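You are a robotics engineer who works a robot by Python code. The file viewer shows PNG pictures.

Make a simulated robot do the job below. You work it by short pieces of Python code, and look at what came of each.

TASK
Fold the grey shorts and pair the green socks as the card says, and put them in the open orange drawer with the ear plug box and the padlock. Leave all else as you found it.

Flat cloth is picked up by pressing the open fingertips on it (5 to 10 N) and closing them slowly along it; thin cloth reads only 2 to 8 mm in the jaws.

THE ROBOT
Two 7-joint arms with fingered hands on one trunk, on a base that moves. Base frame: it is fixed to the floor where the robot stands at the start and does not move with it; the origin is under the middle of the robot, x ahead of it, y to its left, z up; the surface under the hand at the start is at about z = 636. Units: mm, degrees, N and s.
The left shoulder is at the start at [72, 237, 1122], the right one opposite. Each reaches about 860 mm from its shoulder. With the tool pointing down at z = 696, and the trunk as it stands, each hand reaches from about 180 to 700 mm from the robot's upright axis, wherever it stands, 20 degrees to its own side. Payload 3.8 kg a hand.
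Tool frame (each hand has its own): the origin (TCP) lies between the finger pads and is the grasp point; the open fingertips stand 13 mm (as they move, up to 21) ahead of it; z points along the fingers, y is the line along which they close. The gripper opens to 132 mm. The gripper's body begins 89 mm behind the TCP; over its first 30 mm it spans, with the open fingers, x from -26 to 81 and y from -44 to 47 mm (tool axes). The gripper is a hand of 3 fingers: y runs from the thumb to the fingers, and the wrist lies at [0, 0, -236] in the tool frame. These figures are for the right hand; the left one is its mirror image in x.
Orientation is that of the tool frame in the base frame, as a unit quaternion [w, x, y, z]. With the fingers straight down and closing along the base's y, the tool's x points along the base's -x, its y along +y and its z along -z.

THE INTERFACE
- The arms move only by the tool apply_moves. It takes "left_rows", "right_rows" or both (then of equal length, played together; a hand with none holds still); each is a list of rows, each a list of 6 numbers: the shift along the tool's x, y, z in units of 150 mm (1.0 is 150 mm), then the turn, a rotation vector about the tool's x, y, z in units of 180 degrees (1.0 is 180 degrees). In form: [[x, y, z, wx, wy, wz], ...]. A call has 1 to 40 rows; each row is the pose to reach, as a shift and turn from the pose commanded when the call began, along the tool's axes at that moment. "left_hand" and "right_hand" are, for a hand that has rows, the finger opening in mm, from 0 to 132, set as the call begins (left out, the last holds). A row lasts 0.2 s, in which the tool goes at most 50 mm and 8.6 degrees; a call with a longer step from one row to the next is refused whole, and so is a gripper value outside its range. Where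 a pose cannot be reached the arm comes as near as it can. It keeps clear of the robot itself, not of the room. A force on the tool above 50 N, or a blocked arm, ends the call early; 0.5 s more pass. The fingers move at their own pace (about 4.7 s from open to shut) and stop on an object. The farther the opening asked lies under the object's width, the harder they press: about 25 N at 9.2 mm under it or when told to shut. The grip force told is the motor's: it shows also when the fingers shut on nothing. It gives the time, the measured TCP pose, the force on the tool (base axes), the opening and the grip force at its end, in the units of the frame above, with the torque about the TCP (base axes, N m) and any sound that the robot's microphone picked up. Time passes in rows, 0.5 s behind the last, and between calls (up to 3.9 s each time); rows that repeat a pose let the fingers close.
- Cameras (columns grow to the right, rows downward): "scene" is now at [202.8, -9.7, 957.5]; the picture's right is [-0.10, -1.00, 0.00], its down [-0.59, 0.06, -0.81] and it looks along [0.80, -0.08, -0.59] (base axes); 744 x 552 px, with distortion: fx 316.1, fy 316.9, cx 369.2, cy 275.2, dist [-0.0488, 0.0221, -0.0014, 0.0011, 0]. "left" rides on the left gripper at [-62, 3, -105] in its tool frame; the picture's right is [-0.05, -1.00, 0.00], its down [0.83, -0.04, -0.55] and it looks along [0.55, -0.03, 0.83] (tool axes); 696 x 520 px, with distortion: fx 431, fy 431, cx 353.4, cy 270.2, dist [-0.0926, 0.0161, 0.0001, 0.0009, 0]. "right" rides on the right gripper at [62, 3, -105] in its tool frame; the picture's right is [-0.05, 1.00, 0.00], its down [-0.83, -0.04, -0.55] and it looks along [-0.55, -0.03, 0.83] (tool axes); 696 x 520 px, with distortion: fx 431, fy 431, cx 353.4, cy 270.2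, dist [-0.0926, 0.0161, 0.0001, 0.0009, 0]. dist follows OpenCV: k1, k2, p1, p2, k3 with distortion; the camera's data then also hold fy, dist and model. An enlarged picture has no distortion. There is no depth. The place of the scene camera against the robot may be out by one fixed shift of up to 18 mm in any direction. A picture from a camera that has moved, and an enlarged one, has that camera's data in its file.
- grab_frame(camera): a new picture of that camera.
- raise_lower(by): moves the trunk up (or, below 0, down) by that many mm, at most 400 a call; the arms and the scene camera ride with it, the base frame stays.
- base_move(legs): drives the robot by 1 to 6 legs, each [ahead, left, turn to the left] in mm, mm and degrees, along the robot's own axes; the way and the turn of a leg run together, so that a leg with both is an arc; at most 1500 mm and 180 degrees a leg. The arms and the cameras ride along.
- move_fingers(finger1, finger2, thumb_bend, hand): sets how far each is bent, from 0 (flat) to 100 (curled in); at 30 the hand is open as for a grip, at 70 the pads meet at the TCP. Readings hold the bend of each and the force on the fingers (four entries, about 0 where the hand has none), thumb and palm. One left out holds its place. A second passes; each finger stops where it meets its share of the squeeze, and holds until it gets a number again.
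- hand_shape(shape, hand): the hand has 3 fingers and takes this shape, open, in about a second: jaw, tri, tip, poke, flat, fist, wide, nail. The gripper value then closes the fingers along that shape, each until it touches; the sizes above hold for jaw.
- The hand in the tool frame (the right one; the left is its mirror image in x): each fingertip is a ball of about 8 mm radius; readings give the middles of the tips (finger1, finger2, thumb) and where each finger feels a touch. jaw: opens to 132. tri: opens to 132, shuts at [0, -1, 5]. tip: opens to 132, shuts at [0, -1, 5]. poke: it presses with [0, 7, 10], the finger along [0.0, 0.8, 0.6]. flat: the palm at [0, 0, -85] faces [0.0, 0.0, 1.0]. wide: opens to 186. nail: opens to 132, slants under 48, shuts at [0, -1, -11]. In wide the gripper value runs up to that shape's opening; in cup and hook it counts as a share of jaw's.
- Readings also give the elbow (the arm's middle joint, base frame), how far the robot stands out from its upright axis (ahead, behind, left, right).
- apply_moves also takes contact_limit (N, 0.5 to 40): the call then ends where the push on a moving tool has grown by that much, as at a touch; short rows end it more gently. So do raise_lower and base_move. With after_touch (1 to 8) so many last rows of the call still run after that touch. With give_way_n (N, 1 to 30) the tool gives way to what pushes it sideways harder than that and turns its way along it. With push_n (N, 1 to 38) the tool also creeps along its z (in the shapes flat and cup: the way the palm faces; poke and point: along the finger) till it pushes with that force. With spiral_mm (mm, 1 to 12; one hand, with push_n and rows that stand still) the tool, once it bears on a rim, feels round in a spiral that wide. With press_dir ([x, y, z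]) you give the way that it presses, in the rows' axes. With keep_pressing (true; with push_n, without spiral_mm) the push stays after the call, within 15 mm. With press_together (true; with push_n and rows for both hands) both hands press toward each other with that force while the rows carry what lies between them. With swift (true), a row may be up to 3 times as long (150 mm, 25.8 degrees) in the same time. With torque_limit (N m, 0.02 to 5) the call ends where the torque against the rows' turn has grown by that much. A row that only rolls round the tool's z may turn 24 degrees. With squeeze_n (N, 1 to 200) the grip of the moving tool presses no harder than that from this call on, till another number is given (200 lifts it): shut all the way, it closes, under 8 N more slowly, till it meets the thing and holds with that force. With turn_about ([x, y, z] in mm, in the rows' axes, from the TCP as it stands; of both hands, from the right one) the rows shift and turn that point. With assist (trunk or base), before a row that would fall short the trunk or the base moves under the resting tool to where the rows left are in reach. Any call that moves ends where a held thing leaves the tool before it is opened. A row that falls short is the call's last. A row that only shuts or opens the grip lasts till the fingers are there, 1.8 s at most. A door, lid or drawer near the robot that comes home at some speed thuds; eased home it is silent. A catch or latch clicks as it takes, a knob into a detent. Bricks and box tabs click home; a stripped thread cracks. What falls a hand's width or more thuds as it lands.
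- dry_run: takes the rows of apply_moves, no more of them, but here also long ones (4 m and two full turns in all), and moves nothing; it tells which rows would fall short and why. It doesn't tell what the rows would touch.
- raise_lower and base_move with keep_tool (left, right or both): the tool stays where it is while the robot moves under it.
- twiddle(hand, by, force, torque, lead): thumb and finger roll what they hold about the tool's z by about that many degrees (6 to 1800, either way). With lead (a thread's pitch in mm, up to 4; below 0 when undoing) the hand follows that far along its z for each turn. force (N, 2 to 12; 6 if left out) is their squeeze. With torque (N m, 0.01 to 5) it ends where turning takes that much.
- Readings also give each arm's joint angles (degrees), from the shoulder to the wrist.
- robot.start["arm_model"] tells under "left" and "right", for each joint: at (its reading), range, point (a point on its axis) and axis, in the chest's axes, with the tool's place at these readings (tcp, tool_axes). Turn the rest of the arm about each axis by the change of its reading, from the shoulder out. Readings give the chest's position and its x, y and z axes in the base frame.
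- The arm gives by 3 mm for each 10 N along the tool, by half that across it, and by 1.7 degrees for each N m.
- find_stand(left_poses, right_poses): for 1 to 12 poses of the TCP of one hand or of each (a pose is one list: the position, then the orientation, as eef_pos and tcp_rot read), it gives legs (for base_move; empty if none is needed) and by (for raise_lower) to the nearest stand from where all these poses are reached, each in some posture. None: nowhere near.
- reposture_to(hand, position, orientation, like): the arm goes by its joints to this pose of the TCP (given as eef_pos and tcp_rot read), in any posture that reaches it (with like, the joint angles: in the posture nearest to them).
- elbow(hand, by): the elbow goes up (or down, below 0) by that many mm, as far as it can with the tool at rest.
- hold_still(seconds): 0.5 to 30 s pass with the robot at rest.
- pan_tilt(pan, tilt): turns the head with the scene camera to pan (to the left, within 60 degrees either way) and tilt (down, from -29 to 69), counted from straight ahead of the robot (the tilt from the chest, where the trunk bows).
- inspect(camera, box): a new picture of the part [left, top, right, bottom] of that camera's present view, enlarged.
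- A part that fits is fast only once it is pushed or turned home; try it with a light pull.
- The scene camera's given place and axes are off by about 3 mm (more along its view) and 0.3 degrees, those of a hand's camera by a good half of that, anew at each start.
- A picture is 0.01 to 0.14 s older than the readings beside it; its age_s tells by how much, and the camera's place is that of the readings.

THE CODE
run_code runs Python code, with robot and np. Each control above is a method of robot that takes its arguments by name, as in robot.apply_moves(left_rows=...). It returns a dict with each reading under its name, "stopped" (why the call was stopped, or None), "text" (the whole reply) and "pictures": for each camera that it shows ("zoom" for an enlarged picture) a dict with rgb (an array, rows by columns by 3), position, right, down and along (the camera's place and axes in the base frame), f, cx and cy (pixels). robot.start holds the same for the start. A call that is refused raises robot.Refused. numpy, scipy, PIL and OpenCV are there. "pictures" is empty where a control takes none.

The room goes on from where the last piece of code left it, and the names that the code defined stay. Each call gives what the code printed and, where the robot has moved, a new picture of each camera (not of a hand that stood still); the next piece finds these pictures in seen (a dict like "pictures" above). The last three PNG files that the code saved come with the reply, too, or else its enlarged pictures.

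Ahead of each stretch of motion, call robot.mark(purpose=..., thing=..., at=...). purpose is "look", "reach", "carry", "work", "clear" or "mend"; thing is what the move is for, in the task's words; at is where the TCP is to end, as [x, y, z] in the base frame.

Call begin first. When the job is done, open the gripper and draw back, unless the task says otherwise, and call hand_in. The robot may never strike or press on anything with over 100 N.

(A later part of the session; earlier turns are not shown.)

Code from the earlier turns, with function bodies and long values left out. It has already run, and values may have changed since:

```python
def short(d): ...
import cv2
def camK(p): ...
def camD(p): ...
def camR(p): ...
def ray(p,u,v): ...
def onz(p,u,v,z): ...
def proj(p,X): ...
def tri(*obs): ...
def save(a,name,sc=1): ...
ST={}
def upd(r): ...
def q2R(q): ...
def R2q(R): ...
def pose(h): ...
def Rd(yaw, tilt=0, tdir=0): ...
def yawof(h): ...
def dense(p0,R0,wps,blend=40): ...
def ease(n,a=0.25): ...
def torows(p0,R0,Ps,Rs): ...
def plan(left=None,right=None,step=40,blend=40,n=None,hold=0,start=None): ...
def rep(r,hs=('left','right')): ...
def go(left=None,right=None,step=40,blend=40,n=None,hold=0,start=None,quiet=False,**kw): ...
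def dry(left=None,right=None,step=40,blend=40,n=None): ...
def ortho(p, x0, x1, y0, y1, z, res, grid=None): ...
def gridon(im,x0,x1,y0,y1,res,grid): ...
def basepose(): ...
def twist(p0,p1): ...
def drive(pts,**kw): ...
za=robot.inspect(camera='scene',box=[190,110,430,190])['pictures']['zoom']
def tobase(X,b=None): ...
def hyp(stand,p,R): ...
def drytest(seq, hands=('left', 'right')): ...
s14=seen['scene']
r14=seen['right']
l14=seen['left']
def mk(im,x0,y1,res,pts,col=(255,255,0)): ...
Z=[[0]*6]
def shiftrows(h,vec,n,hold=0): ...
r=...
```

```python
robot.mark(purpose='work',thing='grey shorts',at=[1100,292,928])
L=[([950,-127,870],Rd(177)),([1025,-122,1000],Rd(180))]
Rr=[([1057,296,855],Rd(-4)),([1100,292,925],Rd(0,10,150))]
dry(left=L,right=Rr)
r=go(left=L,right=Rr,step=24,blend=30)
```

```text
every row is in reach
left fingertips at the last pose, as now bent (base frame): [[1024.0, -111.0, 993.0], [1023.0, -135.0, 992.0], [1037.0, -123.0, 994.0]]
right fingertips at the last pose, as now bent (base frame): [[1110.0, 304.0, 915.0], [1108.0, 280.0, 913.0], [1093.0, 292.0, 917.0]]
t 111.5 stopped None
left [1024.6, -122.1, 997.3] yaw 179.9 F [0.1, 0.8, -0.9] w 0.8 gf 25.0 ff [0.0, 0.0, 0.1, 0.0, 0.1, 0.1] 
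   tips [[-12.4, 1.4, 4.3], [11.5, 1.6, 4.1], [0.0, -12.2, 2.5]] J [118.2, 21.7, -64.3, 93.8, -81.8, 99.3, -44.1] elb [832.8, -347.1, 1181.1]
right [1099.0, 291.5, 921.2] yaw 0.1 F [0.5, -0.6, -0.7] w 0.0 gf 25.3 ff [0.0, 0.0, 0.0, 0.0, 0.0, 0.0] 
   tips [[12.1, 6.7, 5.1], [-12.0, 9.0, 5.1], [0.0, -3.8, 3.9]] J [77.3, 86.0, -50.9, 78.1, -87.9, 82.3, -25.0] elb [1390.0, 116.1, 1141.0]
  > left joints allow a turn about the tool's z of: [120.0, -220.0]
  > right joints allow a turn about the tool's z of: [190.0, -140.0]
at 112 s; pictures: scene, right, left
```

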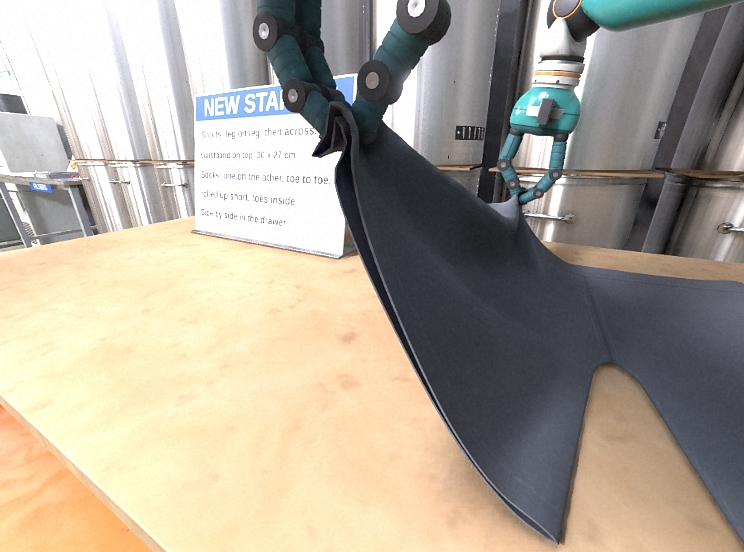

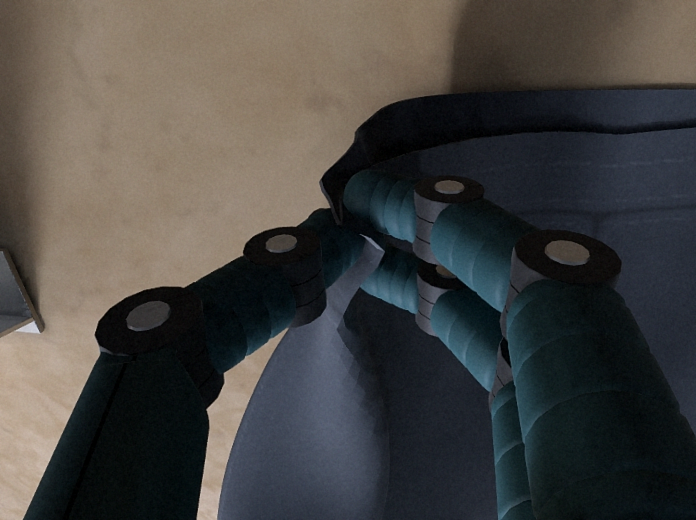

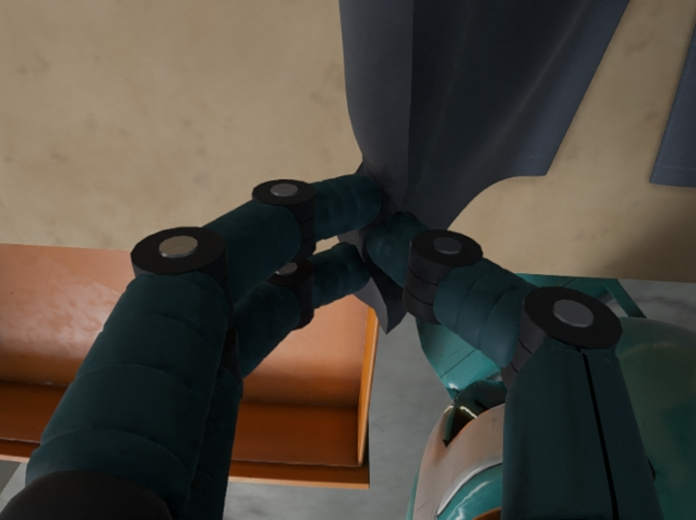

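```python
robot.mark(purpose='work',thing='grey shorts',at=[1300,292,921])
r=drive([(1458,-437,142.8)])
```

```text
legs [[-160.9 -118.8    0. ]]
base [1457.5, -435.8, 142.9] out [600.0, 280.0, 300.0, 580.0]
t 113.8 stopped None
left [1224.7, -126.7, 997.4] yaw -179.8 F [0.1, 0.4, -0.5] w 0.8 gf 25.3 ff [0.0, 0.0, 0.1, 0.0, 0.0, 0.1] 
   tips [[-12.4, 1.4, 4.3], [11.5, 1.6, 4.1], [0.0, -12.2, 2.5]] J [118.2, 21.8, -64.3, 93.9, -81.8, 99.2, -44.1] elb [1034.0, -351.9, 1181.0]
right [1298.3, 287.5, 921.2] yaw 0.3 F [0.0, -0.6, -0.3] w 0.0 gf 24.7 ff [0.0, 0.0, 0.0, 0.1, 0.0, 0.0] 
   tips [[12.1, 6.7, 5.1], [-12.0, 9.0, 5.1], [0.0, -3.8, 3.9]] J [77.2, 86.1, -50.9, 78.1, -87.9, 82.1, -25.1] elb [1589.9, 112.9, 1141.9]
at 114 s; pictures: scene, right, left
```

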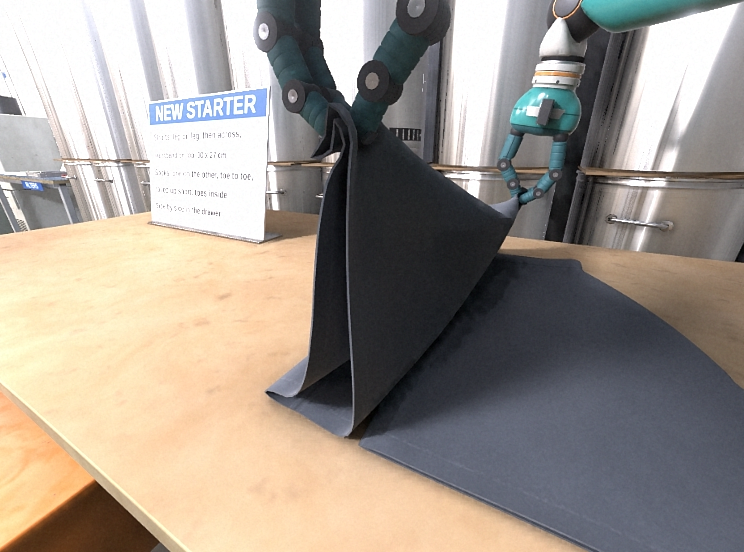

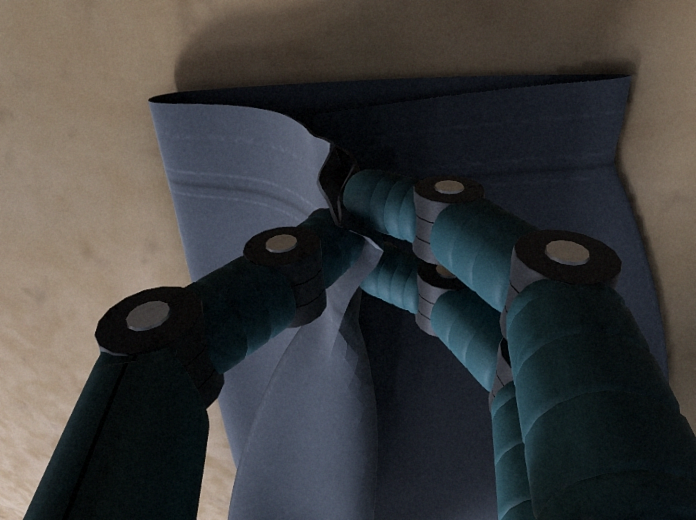

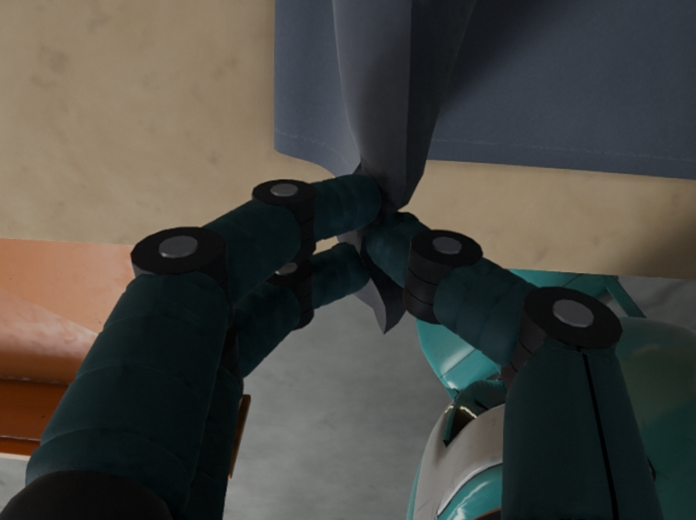

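```python
s15=seen['scene']; r15=seen['right']; l15=seen['left']
print('waistR',tri((r15,632,77),(s15,578,261)),onz(r15,632,77,815),'fold',onz(r15,149,100,830),'inL',onz(l15,275,150,808),onz(s15,266,392,808),'inR',onz(s15,360,444,808))
B=(1590,-435,142.9)
p,R=pose('right'); pl,Rl=pose('left')
drytest([(B,(pl+[132,0,0],Rl),(p,R)),(B,([1440,-126,930],Rd(182,8,180)),([1340,292,885],Rd(2,18,165))),(B,([1487,-128,835],Rd(184,15,180)),([1372,295,838],Rd(4,25,175)))])
```

```text
waistR (array([1403.5 ,  322.95,  814.71]), [3.6, 3.6]) [1407.26  322.83  815.  ] fold [1183.83  320.27  830.  ] inL [1172.1 -162.1  808. ] [1156.97 -145.66  808.  ] inR [1246.78 -151.77  808.  ]
every row is in reach
--
at 115 s; pictures: scene
```

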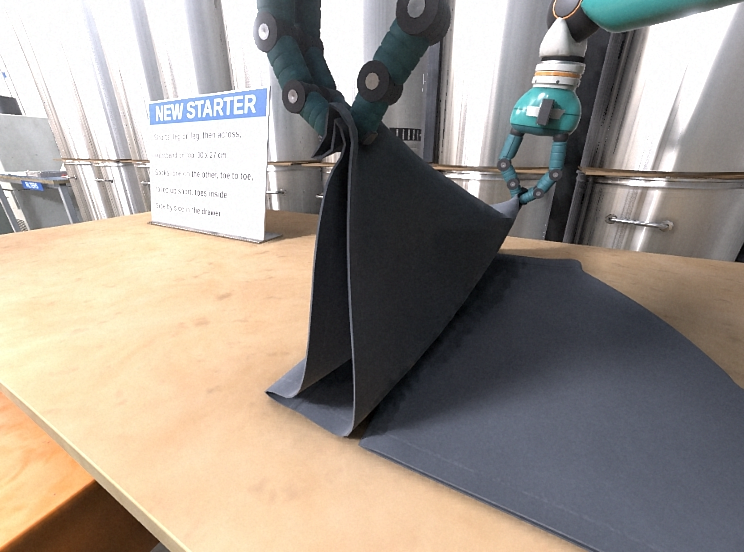

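```python
robot.mark(purpose='work',thing='grey shorts',at=[1360,295,850])
r=drive([B],keep_tool='right')
L=[([1435,-127,935],Rd(182,8,180)),([1475,-128,870],Rd(184,13,180))]
Rr=[([1338,292,892],Rd(2,17,165)),([1362,295,858],Rd(4,22,175))]
if not r['stopped']:
    r=go(left=L,right=Rr,step=22,blend=25)
```

```text
legs [[-105.2  -80.6   -0. ]]
base [1588.7, -440.9, 142.8] out [710.0, 280.0, 300.0, 500.0]
t 118.1 stopped None
left [1356.2, -126.1, 997.2] yaw 180.0 F [-0.2, 0.4, -0.8] w 0.5 gf 25.2 ff [0.0, 0.1, 0.1, 0.0, 0.1, 0.0] 
   tips [[-12.4, 1.4, 4.3], [11.5, 1.6, 4.1], [0.0, -12.2, 2.5]] J [118.2, 21.8, -64.4, 93.8, -81.8, 99.2, -44.1] elb [1165.1, -351.0, 1180.9]
right [1297.7, 287.1, 921.4] yaw 0.2 F [0.3, -0.5, -0.4] w 0.0 gf 25.5 ff [0.1, 0.1, 0.0, 0.0, 0.1, 0.0] 
   tips [[12.1, 6.7, 5.1], [-12.0, 9.0, 5.1], [0.0, -3.8, 3.9]] J [92.5, 62.6, -55.3, 52.8, -97.8, 86.6, -26.9] elb [1583.9, 105.0, 1122.0]
t 120.6 stopped None
left [1475.5, -127.9, 870.1] yaw -175.9 F [-0.8, 1.2, -0.9] w 0.5 gf 24.8 ff [0.0, 0.0, 0.0, 0.0, 0.0, 0.0] 
   tips [[-12.4, 1.4, 4.3], [11.5, 1.6, 4.1], [0.0, -12.2, 2.5]] J [119.1, -2.1, -79.9, 91.5, -94.5, 94.3, -20.6] elb [1272.9, -279.0, 1138.0]
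right [1361.9, 294.4, 858.1] yaw 4.9 F [0.0, -0.8, -0.2] w 0.0 gf 25.3 ff [0.0, 0.0, 0.0, 0.1, 0.1, 0.1] 
   tips [[12.1, 6.7, 5.1], [-12.0, 9.0, 5.1], [0.0, -3.8, 3.9]] J [70.1, 76.7, -46.4, 69.0, -85.1, 67.8, -35.5] elb [1695.0, 115.1, 1091.1]
  > left joints allow a turn about the tool's z of: [150.0, -190.0]
  > right joints allow a turn about the tool's z of: [210.0, -130.0]
at 121 s; pictures: scene, right, left
```

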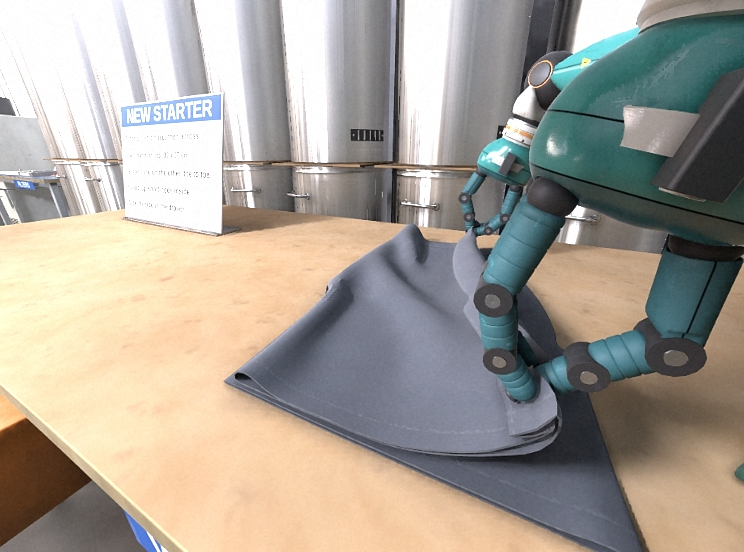

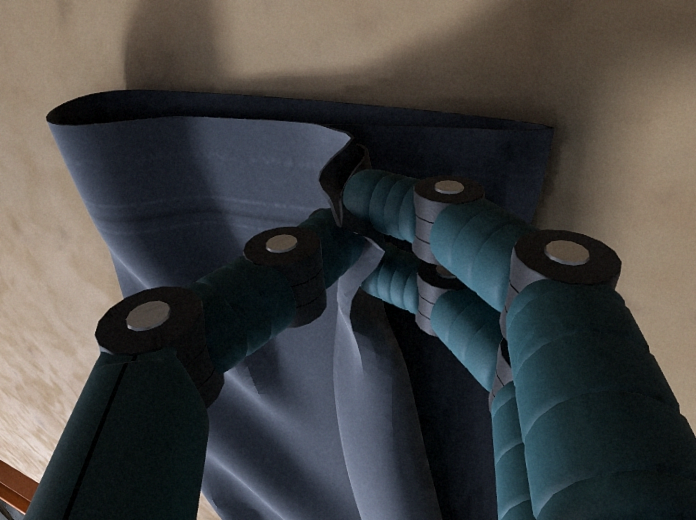

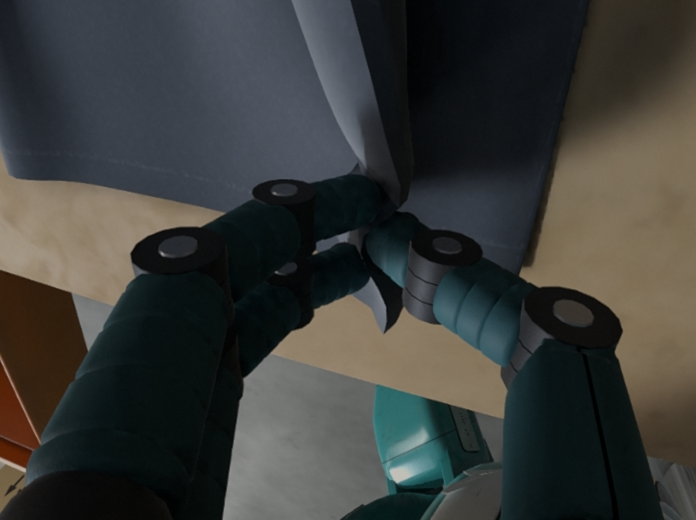

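```python
s16=seen['scene']; r16=seen['right']; l16=seen['left']
print('waistR',onz(r16,555,127,815),'fold top',tri((r16,47,117),(s16,413,224)),'hem R',onz(l16,522,275,810),'in top',onz(l16,10,176,815),tri((l16,10,176),(s16,235,376)),onz(s16,224,382,806))
za=robot.inspect(camera='scene',box=[300,200,580,330])['pictures']['zoom']
zb=robot.inspect(camera='scene',box=[420,340,640,520])['pictures']['zoom']
save(np.hstack([ortho(s16,1120,1620,-220,380,815,1,50),ortho(r16,1120,1620,-220,380,815,1,50)]),'a.png')
```

```text
waistR [1409.26  324.74  815.  ] fold top (array([1234.98,  317.99,  848.42]), [4.0, 4.0]) hem R [1539.64 -158.15  810.  ] in top [1281.51 -162.48  815.  ] (array([1280.21, -160.25,  823.46]), [7.5, 7.5]) [1247.21 -151.78  806.  ]
at 121 s; pictures: a.png
```

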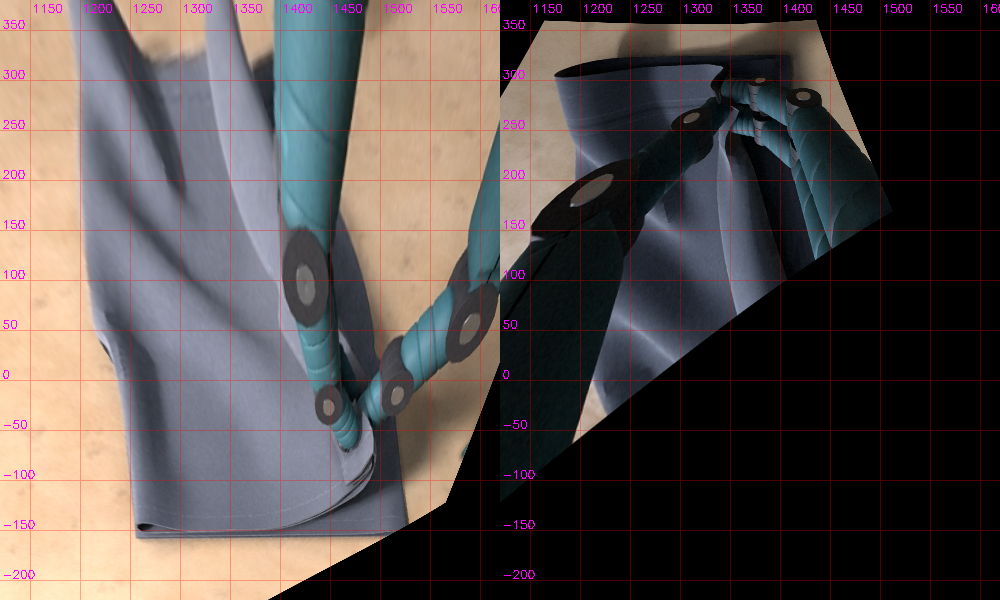

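```python
save(za['rgb'],'a.png'); save(zb['rgb'],'b.png')
```

```text
at 121 s; pictures: a.png, b.png
```

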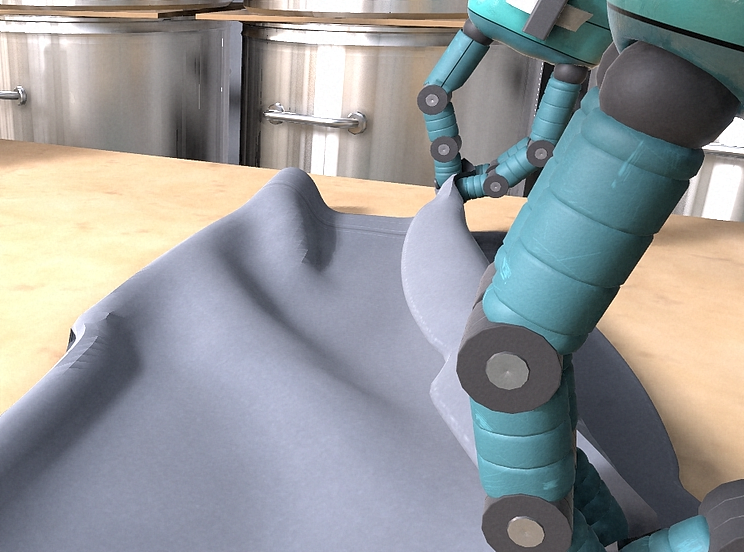

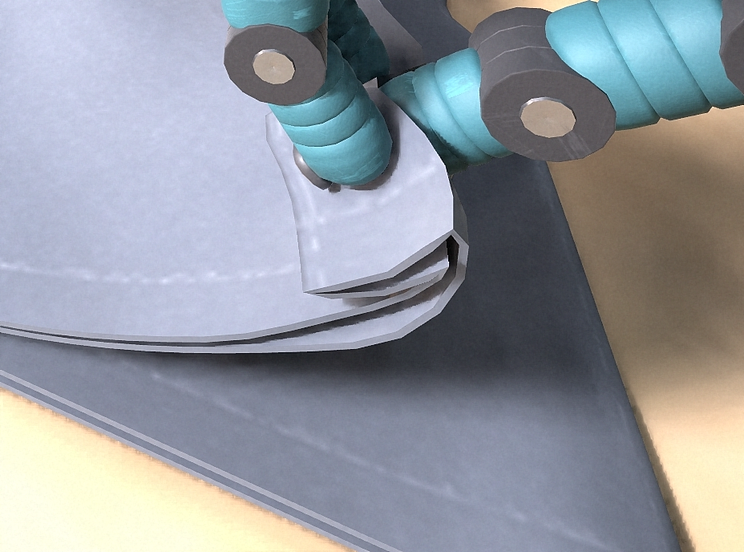

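```python
robot.mark(purpose='work',thing='grey shorts',at=[1384,296,840])
r=go(left=[([1484,-128,833],Rd(184,22,180))],right=[([1384,296,840],Rd(3,28,178))],step=14,quiet=True)
robot.mark(purpose='clear',thing='grey shorts',at=[1450,280,930])
L=[([1502,-128,833],),([1545,-128,838],),([1560,-128,880],Rd(184,18,180))]
Rr=[([1400,296,840],),([1435,296,845],),([1450,292,885],Rd(3,22,175))]
drytest([(basepose(),(l[0],l[1] if len(l)>1 else pose('left')[1]),(q[0],q[1] if len(q)>1 else pose('right')[1])) for l,q in zip(L,Rr)])
rep(r)
```

```text
left hand would fall short: row 3 (row 3: the arm would meet the other arm; short by 43.0 mm and 4.0 degrees; the last pose is in reach with the trunk moved by 50.0 mm; with assist the robot looks for a place from which the rows are in reach)
--
t 122.4 stopped None
left [1483.4, -127.7, 833.0] yaw -175.6 F [0.2, 0.8, -0.2] w 0.5 gf 25.2 ff [0.1, 0.0, 0.1, 0.1, 0.0, 0.0] 
   tips [[-12.4, 1.4, 4.3], [11.5, 1.6, 4.1], [0.0, -12.2, 2.5]] J [120.2, -10.6, -86.5, 85.3, -97.6, 96.0, -17.8] elb [1317.0, -266.0, 1125.9]
right [1384.4, 296.7, 839.8] yaw 3.3 F [-0.2, 0.1, -0.4] w 0.0 gf 24.9 ff [0.0, 0.0, 0.1, 0.0, 0.0, 0.0] 
   tips [[12.1, 6.7, 5.1], [-12.0, 9.0, 5.1], [0.0, -3.8, 3.9]] J [60.5, 80.3, -42.2, 71.8, -77.6, 59.6, -39.9] elb [1730.2, 111.1, 1083.8]
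  > left joints allow a turn about the tool's z of: [150.0, -190.0]
  > right joints allow a turn about the tool's z of: [210.0, -130.0]
at 122 s; pictures: scene, right, left
```

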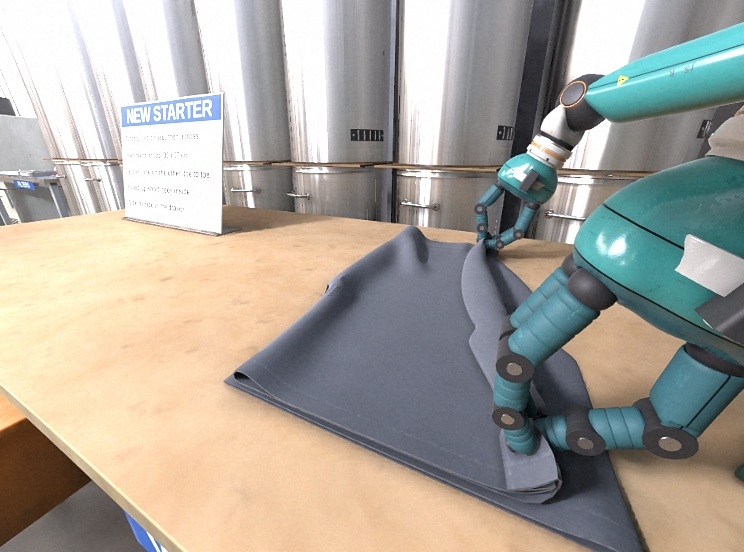

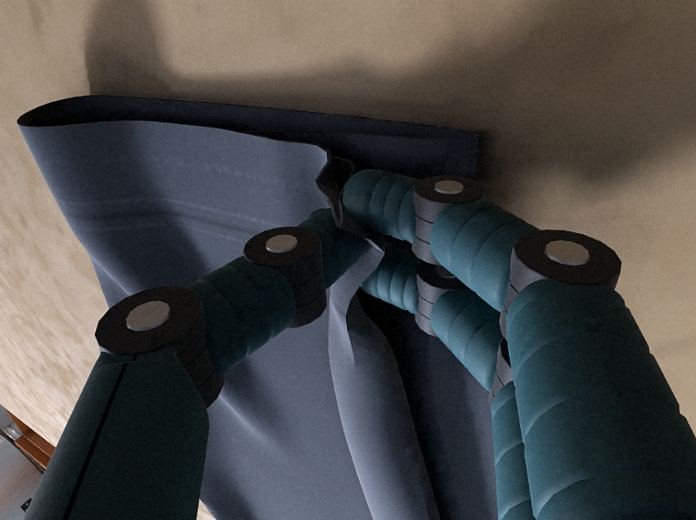

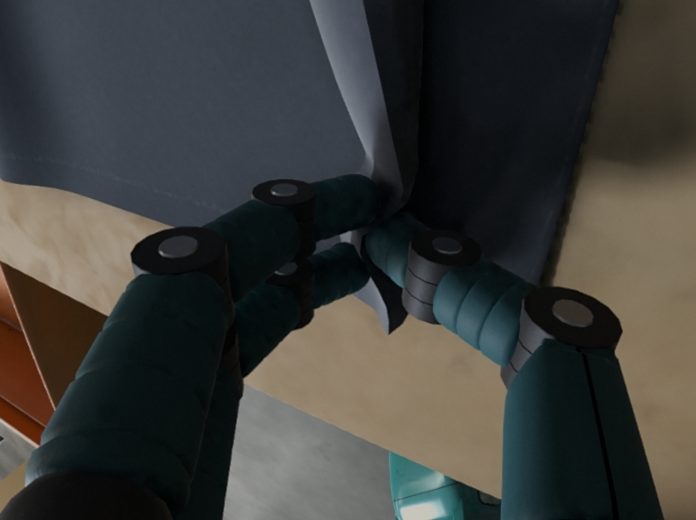

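```python
robot.mark(purpose='clear',thing='grey shorts',at=[1395,290,920])
r=go(left=[([1492,-128,838],)],right=[([1392,296,845],)],n=5,left_hand=44,right_hand=44,quiet=True)
L=[([1495,-126,875],Rd(184,14,180)),([1450,-90,950],Rd(182))]
Rr=[([1398,295,880],Rd(3,22,175)),([1395,285,950],Rd(0,10,160))]
dry(left=L,right=Rr)
r=go(left=L,right=Rr,step=30,left_hand=60,right_hand=60)
```

```text
every row is in reach
left fingertips at the last pose, as now bent (base frame): [[1420.0, -78.0, 945.0], [1420.0, -102.0, 945.0], [1481.0, -88.0, 946.0]]
right fingertips at the last pose, as now bent (base frame): [[1424.0, 297.0, 940.0], [1424.0, 273.0, 939.0], [1364.0, 285.0, 951.0]]
t 125.5 stopped None
left [1450.0, -89.2, 950.4] yaw -178.1 F [-0.2, 0.1, 0.2] w 59.0 gf 0.0 ff [0.0, 0.0, 0.1, 0.1, 0.1, 0.0] 
   tips [[-11.7, 38.0, 5.4], [11.7, 37.3, 4.7], [0.2, -39.2, 3.6]] J [119.6, 5.6, -68.3, 84.4, -86.2, 94.9, -36.7] elb [1236.0, -296.1, 1160.0]
right [1395.5, 284.5, 949.5] yaw 0.4 F [0.1, 0.3, -0.2] w 59.8 gf 0.0 ff [0.1, 0.0, 0.0, 0.1, 0.0, 0.0] 
   tips [[11.3, 37.7, 4.0], [-12.0, 37.4, 5.8], [0.4, -39.5, 4.0]] J [82.3, 80.1, -48.0, 71.8, -90.1, 88.8, -25.8] elb [1687.1, 117.1, 1137.2]
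  > left joints allow a turn about the tool's z of: [130.0, -210.0]
  > right joints allow a turn about the tool's z of: [190.0, -140.0]
at 125 s; pictures: scene, right, left
```

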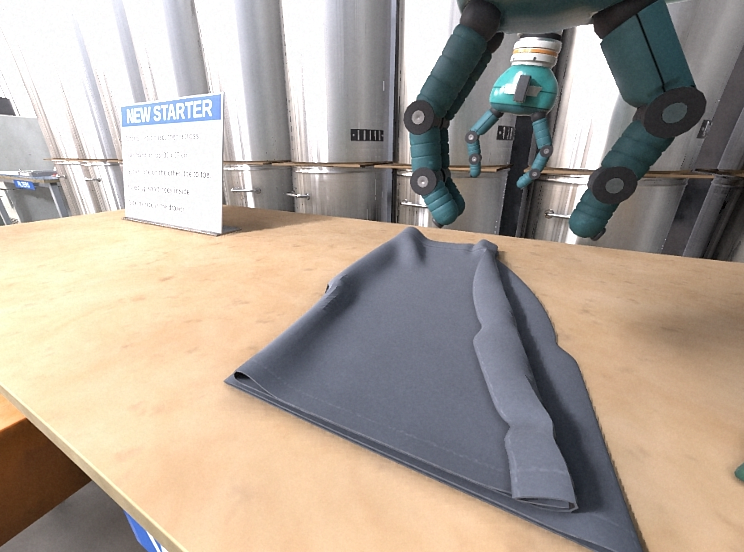

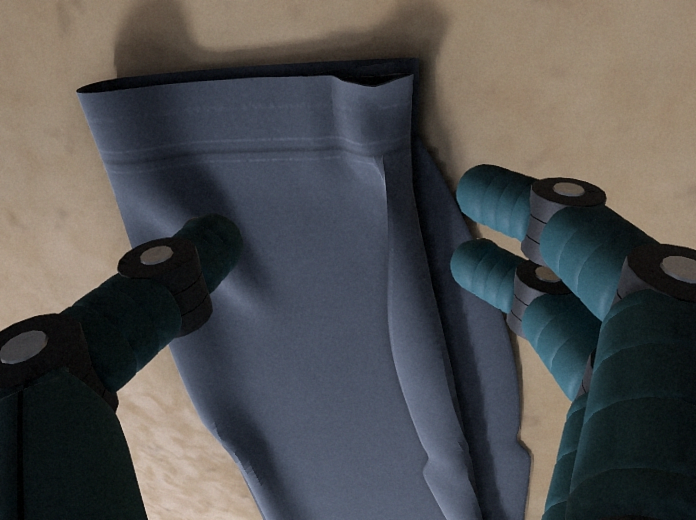

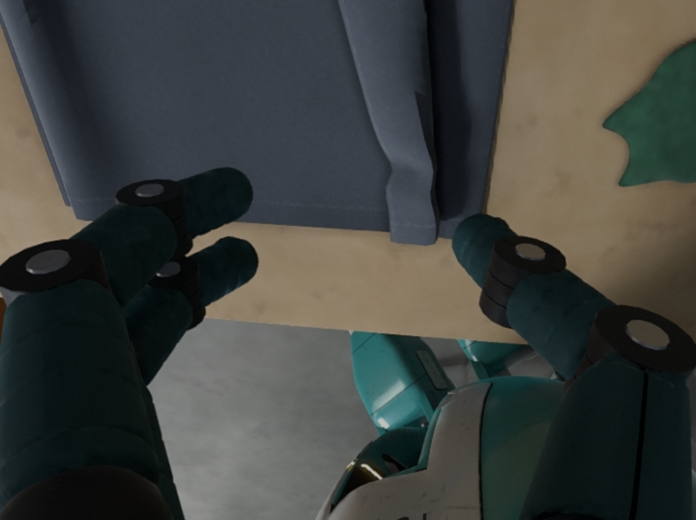

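```python
s17=seen['scene']; r17=seen['right']; l17=seen['left']
save(np.hstack([ortho(l17,1180,1620,-220,380,815,0.9,50),ortho(r17,1180,1620,-220,380,818,0.9,50)]),'a.png')
za=robot.inspect(camera='scene',box=[420,330,640,530])['pictures']['zoom']
zb=robot.inspect(camera='scene',box=[390,215,600,380])['pictures']['zoom']
save(za['rgb'],'b.png'); save(zb['rgb'],'c.png')
print(tri((l17,391,242),(s17,513,497)),tri((l17,437,244),(s17,577,505)),tri((r17,424,473),(s17,474,340)))
```

```text
(array([1474.5 , -156.18,  827.79]), [4.6, 4.6]) (array([1500.93, -150.96,  834.31]), [4.6, 4.6]) (array([1423.69,   -8.04,  818.58]), [0.6, 0.6])
at 125 s; pictures: a.png, b.png, c.png
```

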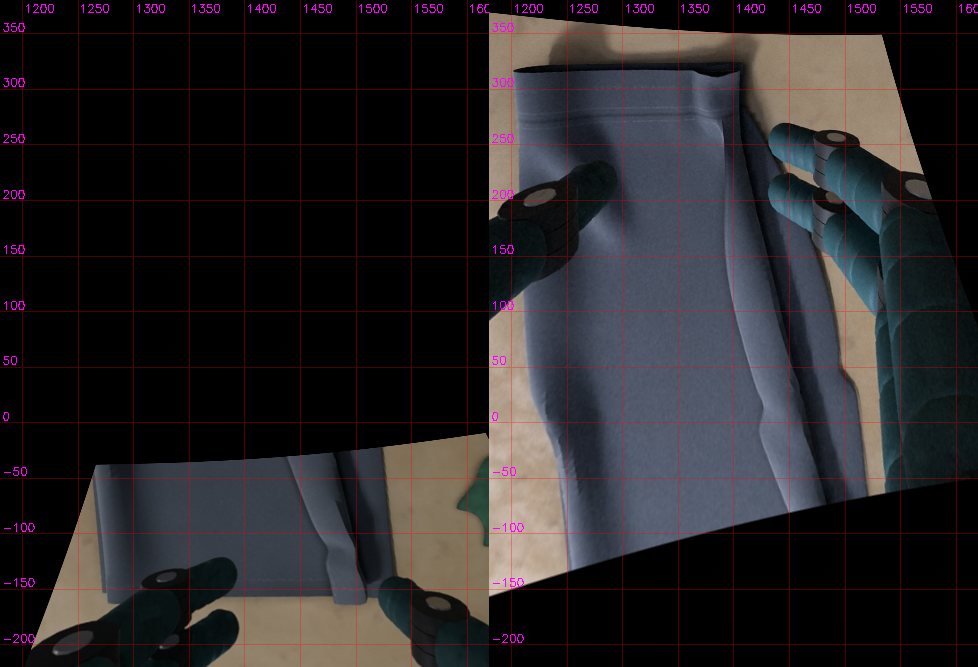

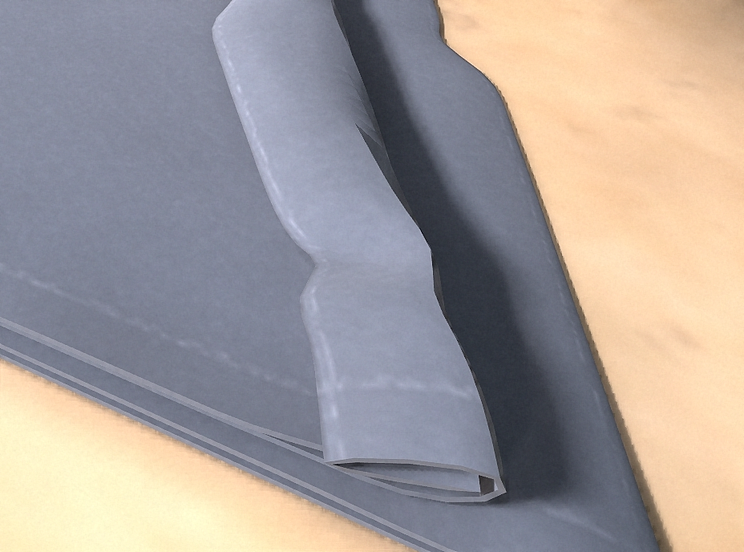

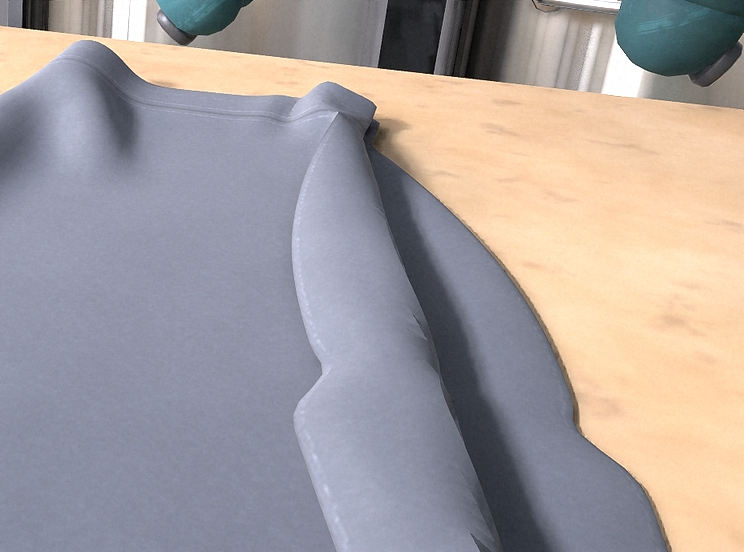

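```python
robot.mark(purpose='mend',thing='grey shorts',at=[1366,160,828])
L=[([1420,-58,880],Rd(116)),([1417,-56,845],Rd(113))]
Rr=[([1368,170,880],Rd(90)),([1366,160,850],Rd(95))]
dry(left=L+[([1417,-56,821],),([1512,-23,821],)],right=Rr+[([1366,160,827],),([1464,181,827],)])
```

```text
every row is in reach
left fingertips at the last pose, as now bent (base frame): [[1508.0, 17.0, 816.0], [1486.0, 7.0, 816.0], [1527.0, -59.0, 817.0]]
right fingertips at the last pose, as now bent (base frame): [[1449.0, 218.0, 822.0], [1473.0, 220.0, 822.0], [1467.0, 143.0, 823.0]]
at 125 s; pictures: scene
```

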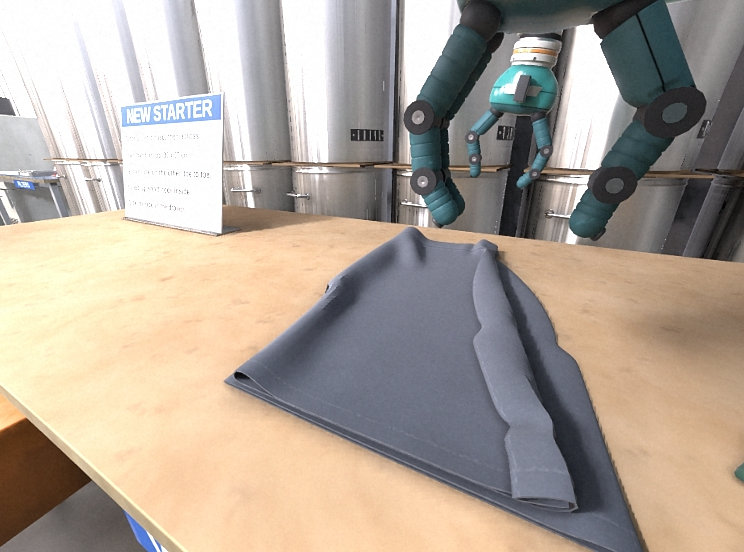

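```python
r=go(left=L+[([1417,-56,823],)],right=Rr+[([1366,160,829],)],step=34,blend=15,left_hand=110,right_hand=100,hold=1)
z=robot.inspect(camera='scene',box=[330,220,600,480])
```

```text
t 130.1 stopped None
left [1416.4, -56.2, 822.8] yaw 113.2 F [-0.3, -0.1, 0.2] w 109.2 gf 0.1 ff [0.0, 0.0, 0.0, 0.1, 0.1, 0.1] 
   tips [[-11.5, 62.4, 4.9], [12.2, 62.0, 5.2], [0.2, -63.8, 5.2]] J [109.1, 1.7, -79.1, 73.7, -95.5, 84.5, -114.9] elb [1241.0, -296.0, 1091.1]
right [1365.9, 160.1, 828.5] yaw 94.9 F [0.0, -0.1, 0.0] w 97.0 gf 0.0 ff [0.1, 0.0, 0.0, 0.0, 0.0, 0.0] 
   tips [[11.4, 57.6, 4.6], [-11.4, 58.4, 5.2], [-0.5, -59.0, 4.6]] J [75.6, 71.5, -54.2, 89.3, -96.4, 87.0, -97.8] elb [1659.9, 115.2, 1083.8]
  > left joints allow a turn about the tool's z of: [50.0, -290.0]
  > right joints allow a turn about the tool's z of: [270.0, -70.0]
at 130 s; pictures: scene, right, left, 117_zoom.png
```

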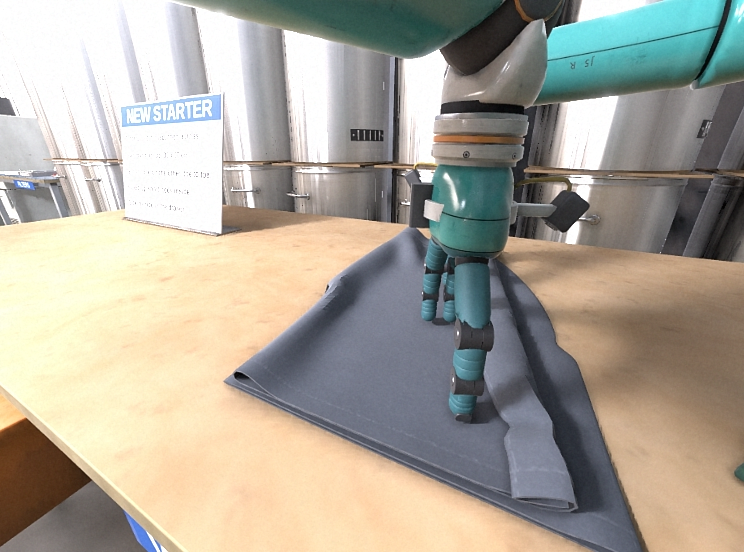

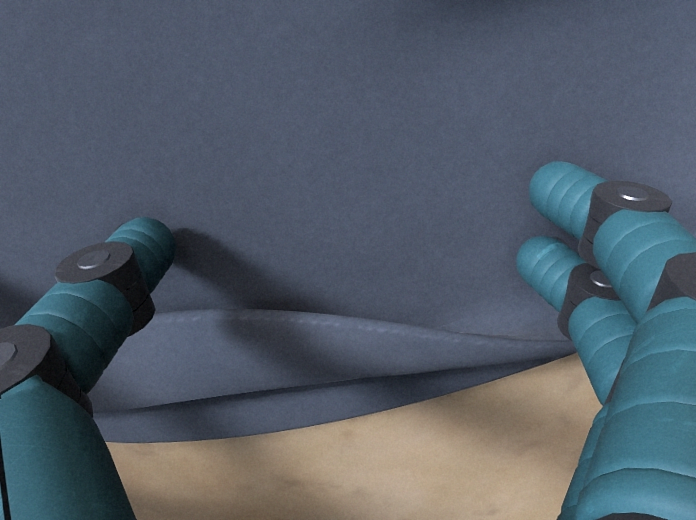

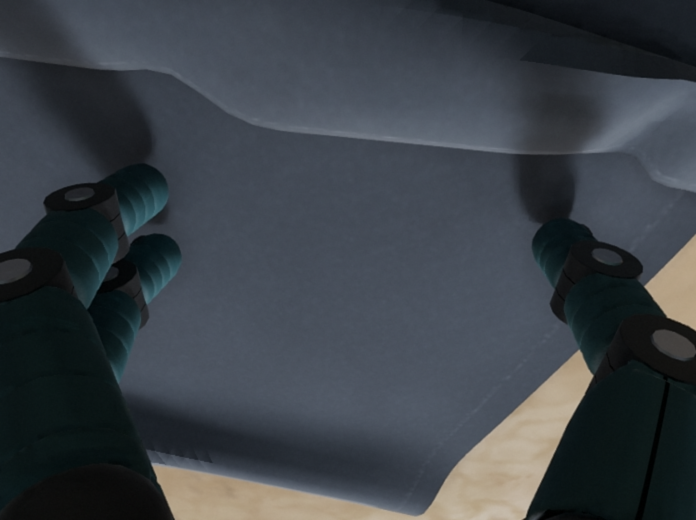

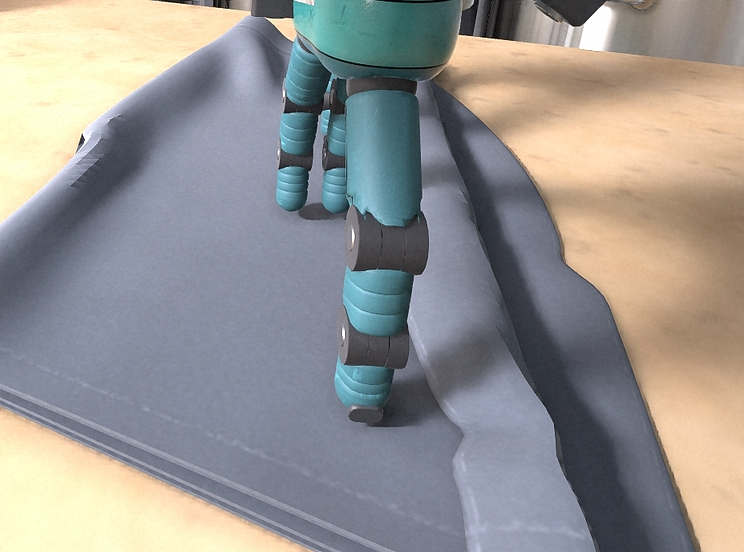

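```python
robot.mark(purpose='mend',thing='grey shorts',at=[1455,179,826])
r=go(left=[([1426,-53,820.3],),([1503,-26,820.3],)],right=[([1375,162,826.3],),([1455,179,826.3],)],step=10,blend=3)
```

```text
t 133.0 stopped None
left [1503.4, -26.1, 820.4] yaw 113.2 F [-0.1, -0.1, 0.1] w 109.5 gf 0.1 ff [0.1, 0.1, 0.1, 0.0, 0.1, 0.0] 
   tips [[-11.5, 62.4, 4.9], [12.2, 62.0, 5.2], [0.6, -63.7, 3.9]] J [113.1, -14.4, -78.2, 57.2, -95.0, 84.1, -114.9] elb [1329.0, -266.2, 1089.9]
right [1455.1, 179.4, 826.4] yaw 94.9 F [0.2, -0.2, 0.1] w 97.0 gf 0.0 ff [0.0, 0.0, 0.0, 0.1, 0.0, 0.0] 
   tips [[11.4, 57.6, 4.6], [-11.4, 58.4, 5.2], [-0.5, -59.0, 4.6]] J [65.5, 85.9, -51.4, 98.4, -91.3, 80.4, -102.7] elb [1740.8, 110.9, 1114.8]
  > left joints allow a turn about the tool's z of: [50.0, -290.0]
  > right joints allow a turn about the tool's z of: [270.0, -70.0]
at 133 s; pictures: scene, right, left
```

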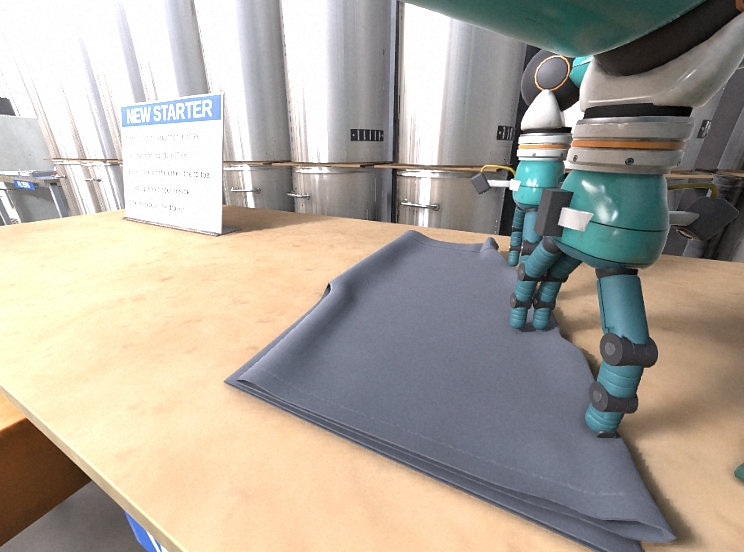

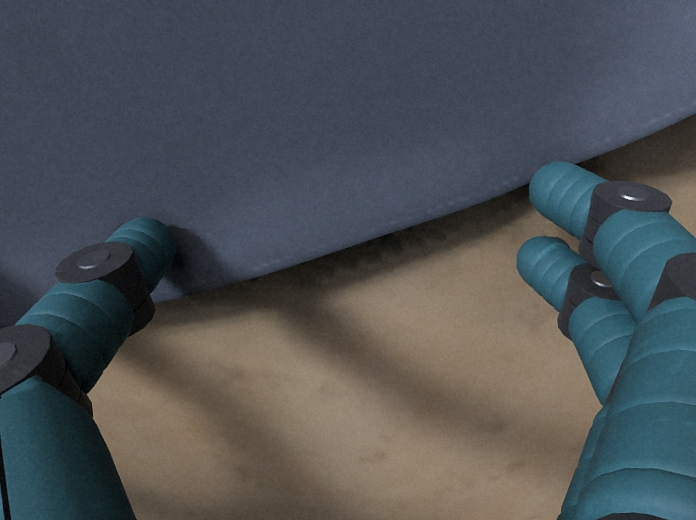

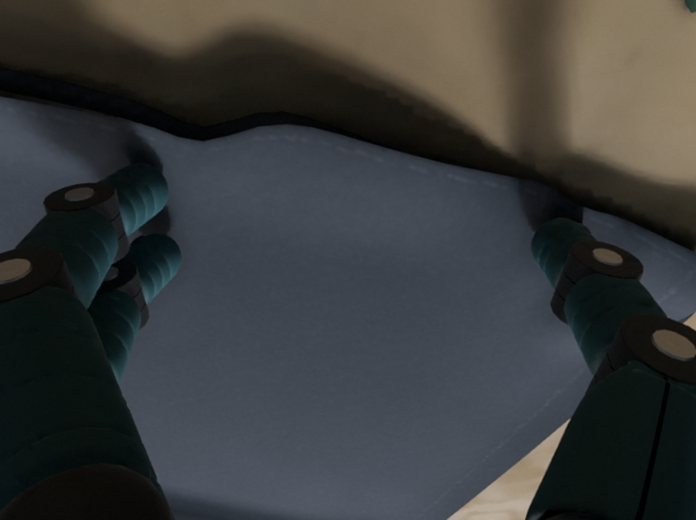

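```python
def rel(stand,a,l,z):
    t=np.radians(stand[2]); return np.array([stand[0]+a*np.cos(t)-l*np.sin(t),stand[1]+a*np.sin(t)+l*np.cos(t),z])
b=basepose()
robot.mark(purpose='reach',thing='grey shorts',at=[1480,50,990])
L=[([1505,-25,865],),(rel(b,490,125,990),Rd(b[2]))]
Rr=[([1458,180,870],),(rel(b,490,-115,990),Rd(b[2]))]
dry(left=L,right=Rr)
```

```text
every row is in reach
left fingertips at the last pose, as now bent (base frame): [[1080.0, -196.0, 984.0], [1066.0, -215.0, 984.0], [1173.0, -282.0, 986.0]]
right fingertips at the last pose, as now bent (base frame): [[1215.0, -28.0, 986.0], [1230.0, -8.0, 986.0], [1316.0, -89.0, 986.0]]
at 133 s; pictures: scene
```

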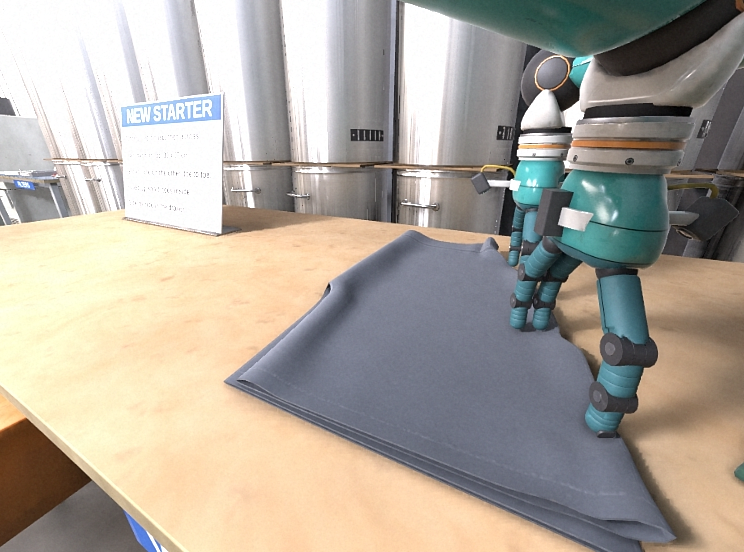

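```python
r=go(left=L,right=Rr,step=44,blend=30,left_hand=80,right_hand=80,quiet=True)
r=drive([(1365,-450,90)])
r=upd(robot.pan_tilt(pan=0,tilt=26))
```

```text
legs [[ 94.7 211.8 -52.8]]
base [1358.6, -450.1, 90.6] out [560.0, 280.0, 450.0, 450.0]
t 139.2 stopped None
left [1230.0, 39.5, 989.9] yaw 90.1 F [-0.2, 0.0, 0.0] w 79.6 gf 0.1 ff [0.1, 0.0, 0.0, 0.0, 0.0, 0.0] 
   tips [[-12.6, 46.6, 5.6], [11.9, 47.9, 5.2], [0.1, -49.4, 4.0]] J [105.8, 56.7, -62.3, 100.8, -82.1, 100.1, -111.7] elb [968.9, -96.1, 1168.9]
right [1470.0, 39.3, 990.5] yaw 90.6 F [0.1, -0.1, 0.1] w 78.5 gf 0.1 ff [0.0, 0.1, 0.0, 0.0, 0.1, 0.0] 
   tips [[11.7, 48.3, 4.2], [-12.3, 48.2, 5.1], [-0.6, -49.1, 3.9]] J [104.8, 55.1, -60.3, 101.2, -83.2, 101.3, -109.5] elb [1737.0, -83.9, 1162.9]
at 140 s; pictures: scene, right, left
```

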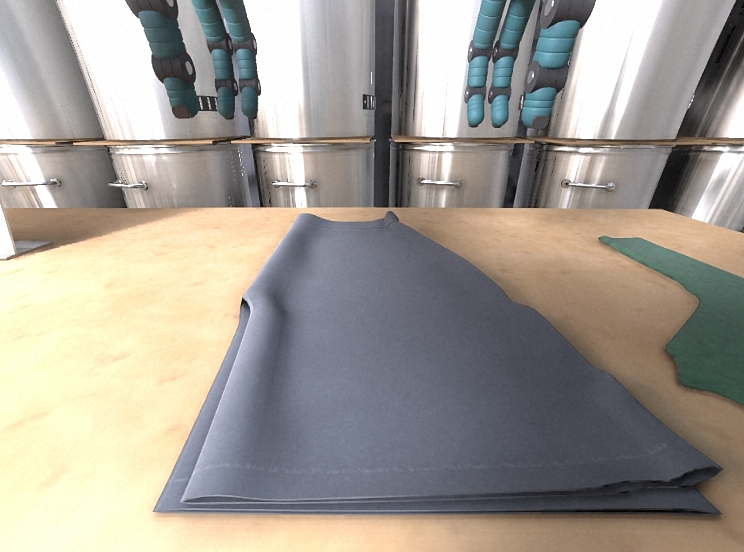

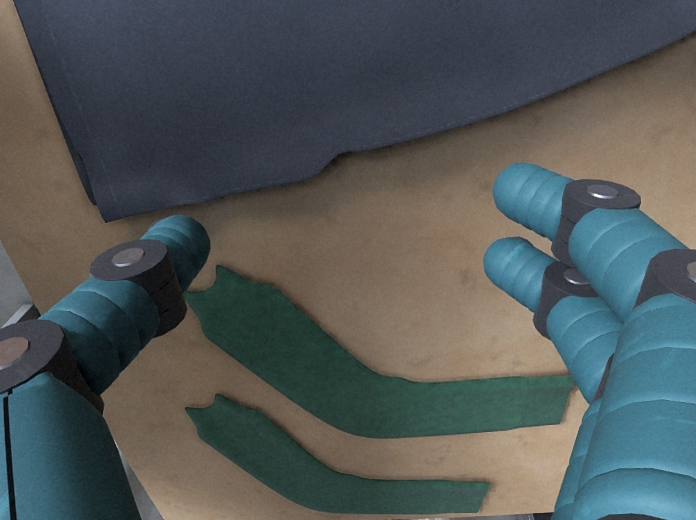

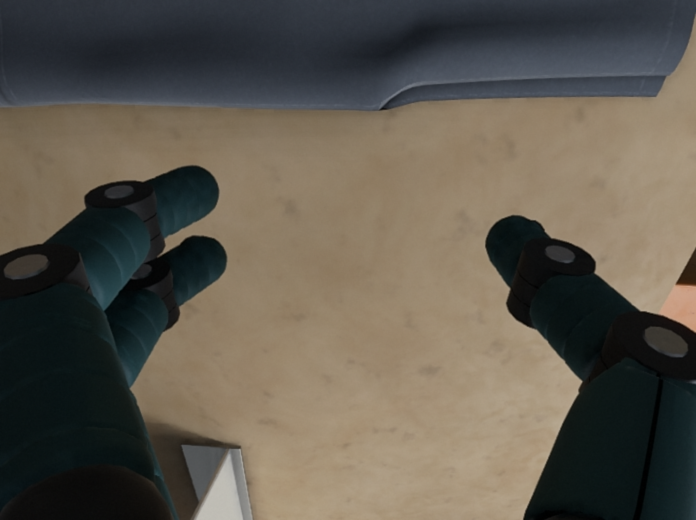

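```python
s18=seen['scene']; r18=seen['right']; l18=seen['left']
save(np.hstack([ortho(s18,1170,1620,-220,380,812,1,50),ortho(r18,1170,1620,-220,380,814,1,50),ortho(l18,1170,1620,-220,380,808,1,50)]),'a.png')
save(ortho(r18,1520,2050,-220,380,808,0.8,50),'b.png')
z=robot.inspect(camera='scene',box=[270,190,430,260])['pictures']['zoom']; save(z['rgb'],'c.png')
```

```text
at 140 s; pictures: a.png, b.png, c.png
```

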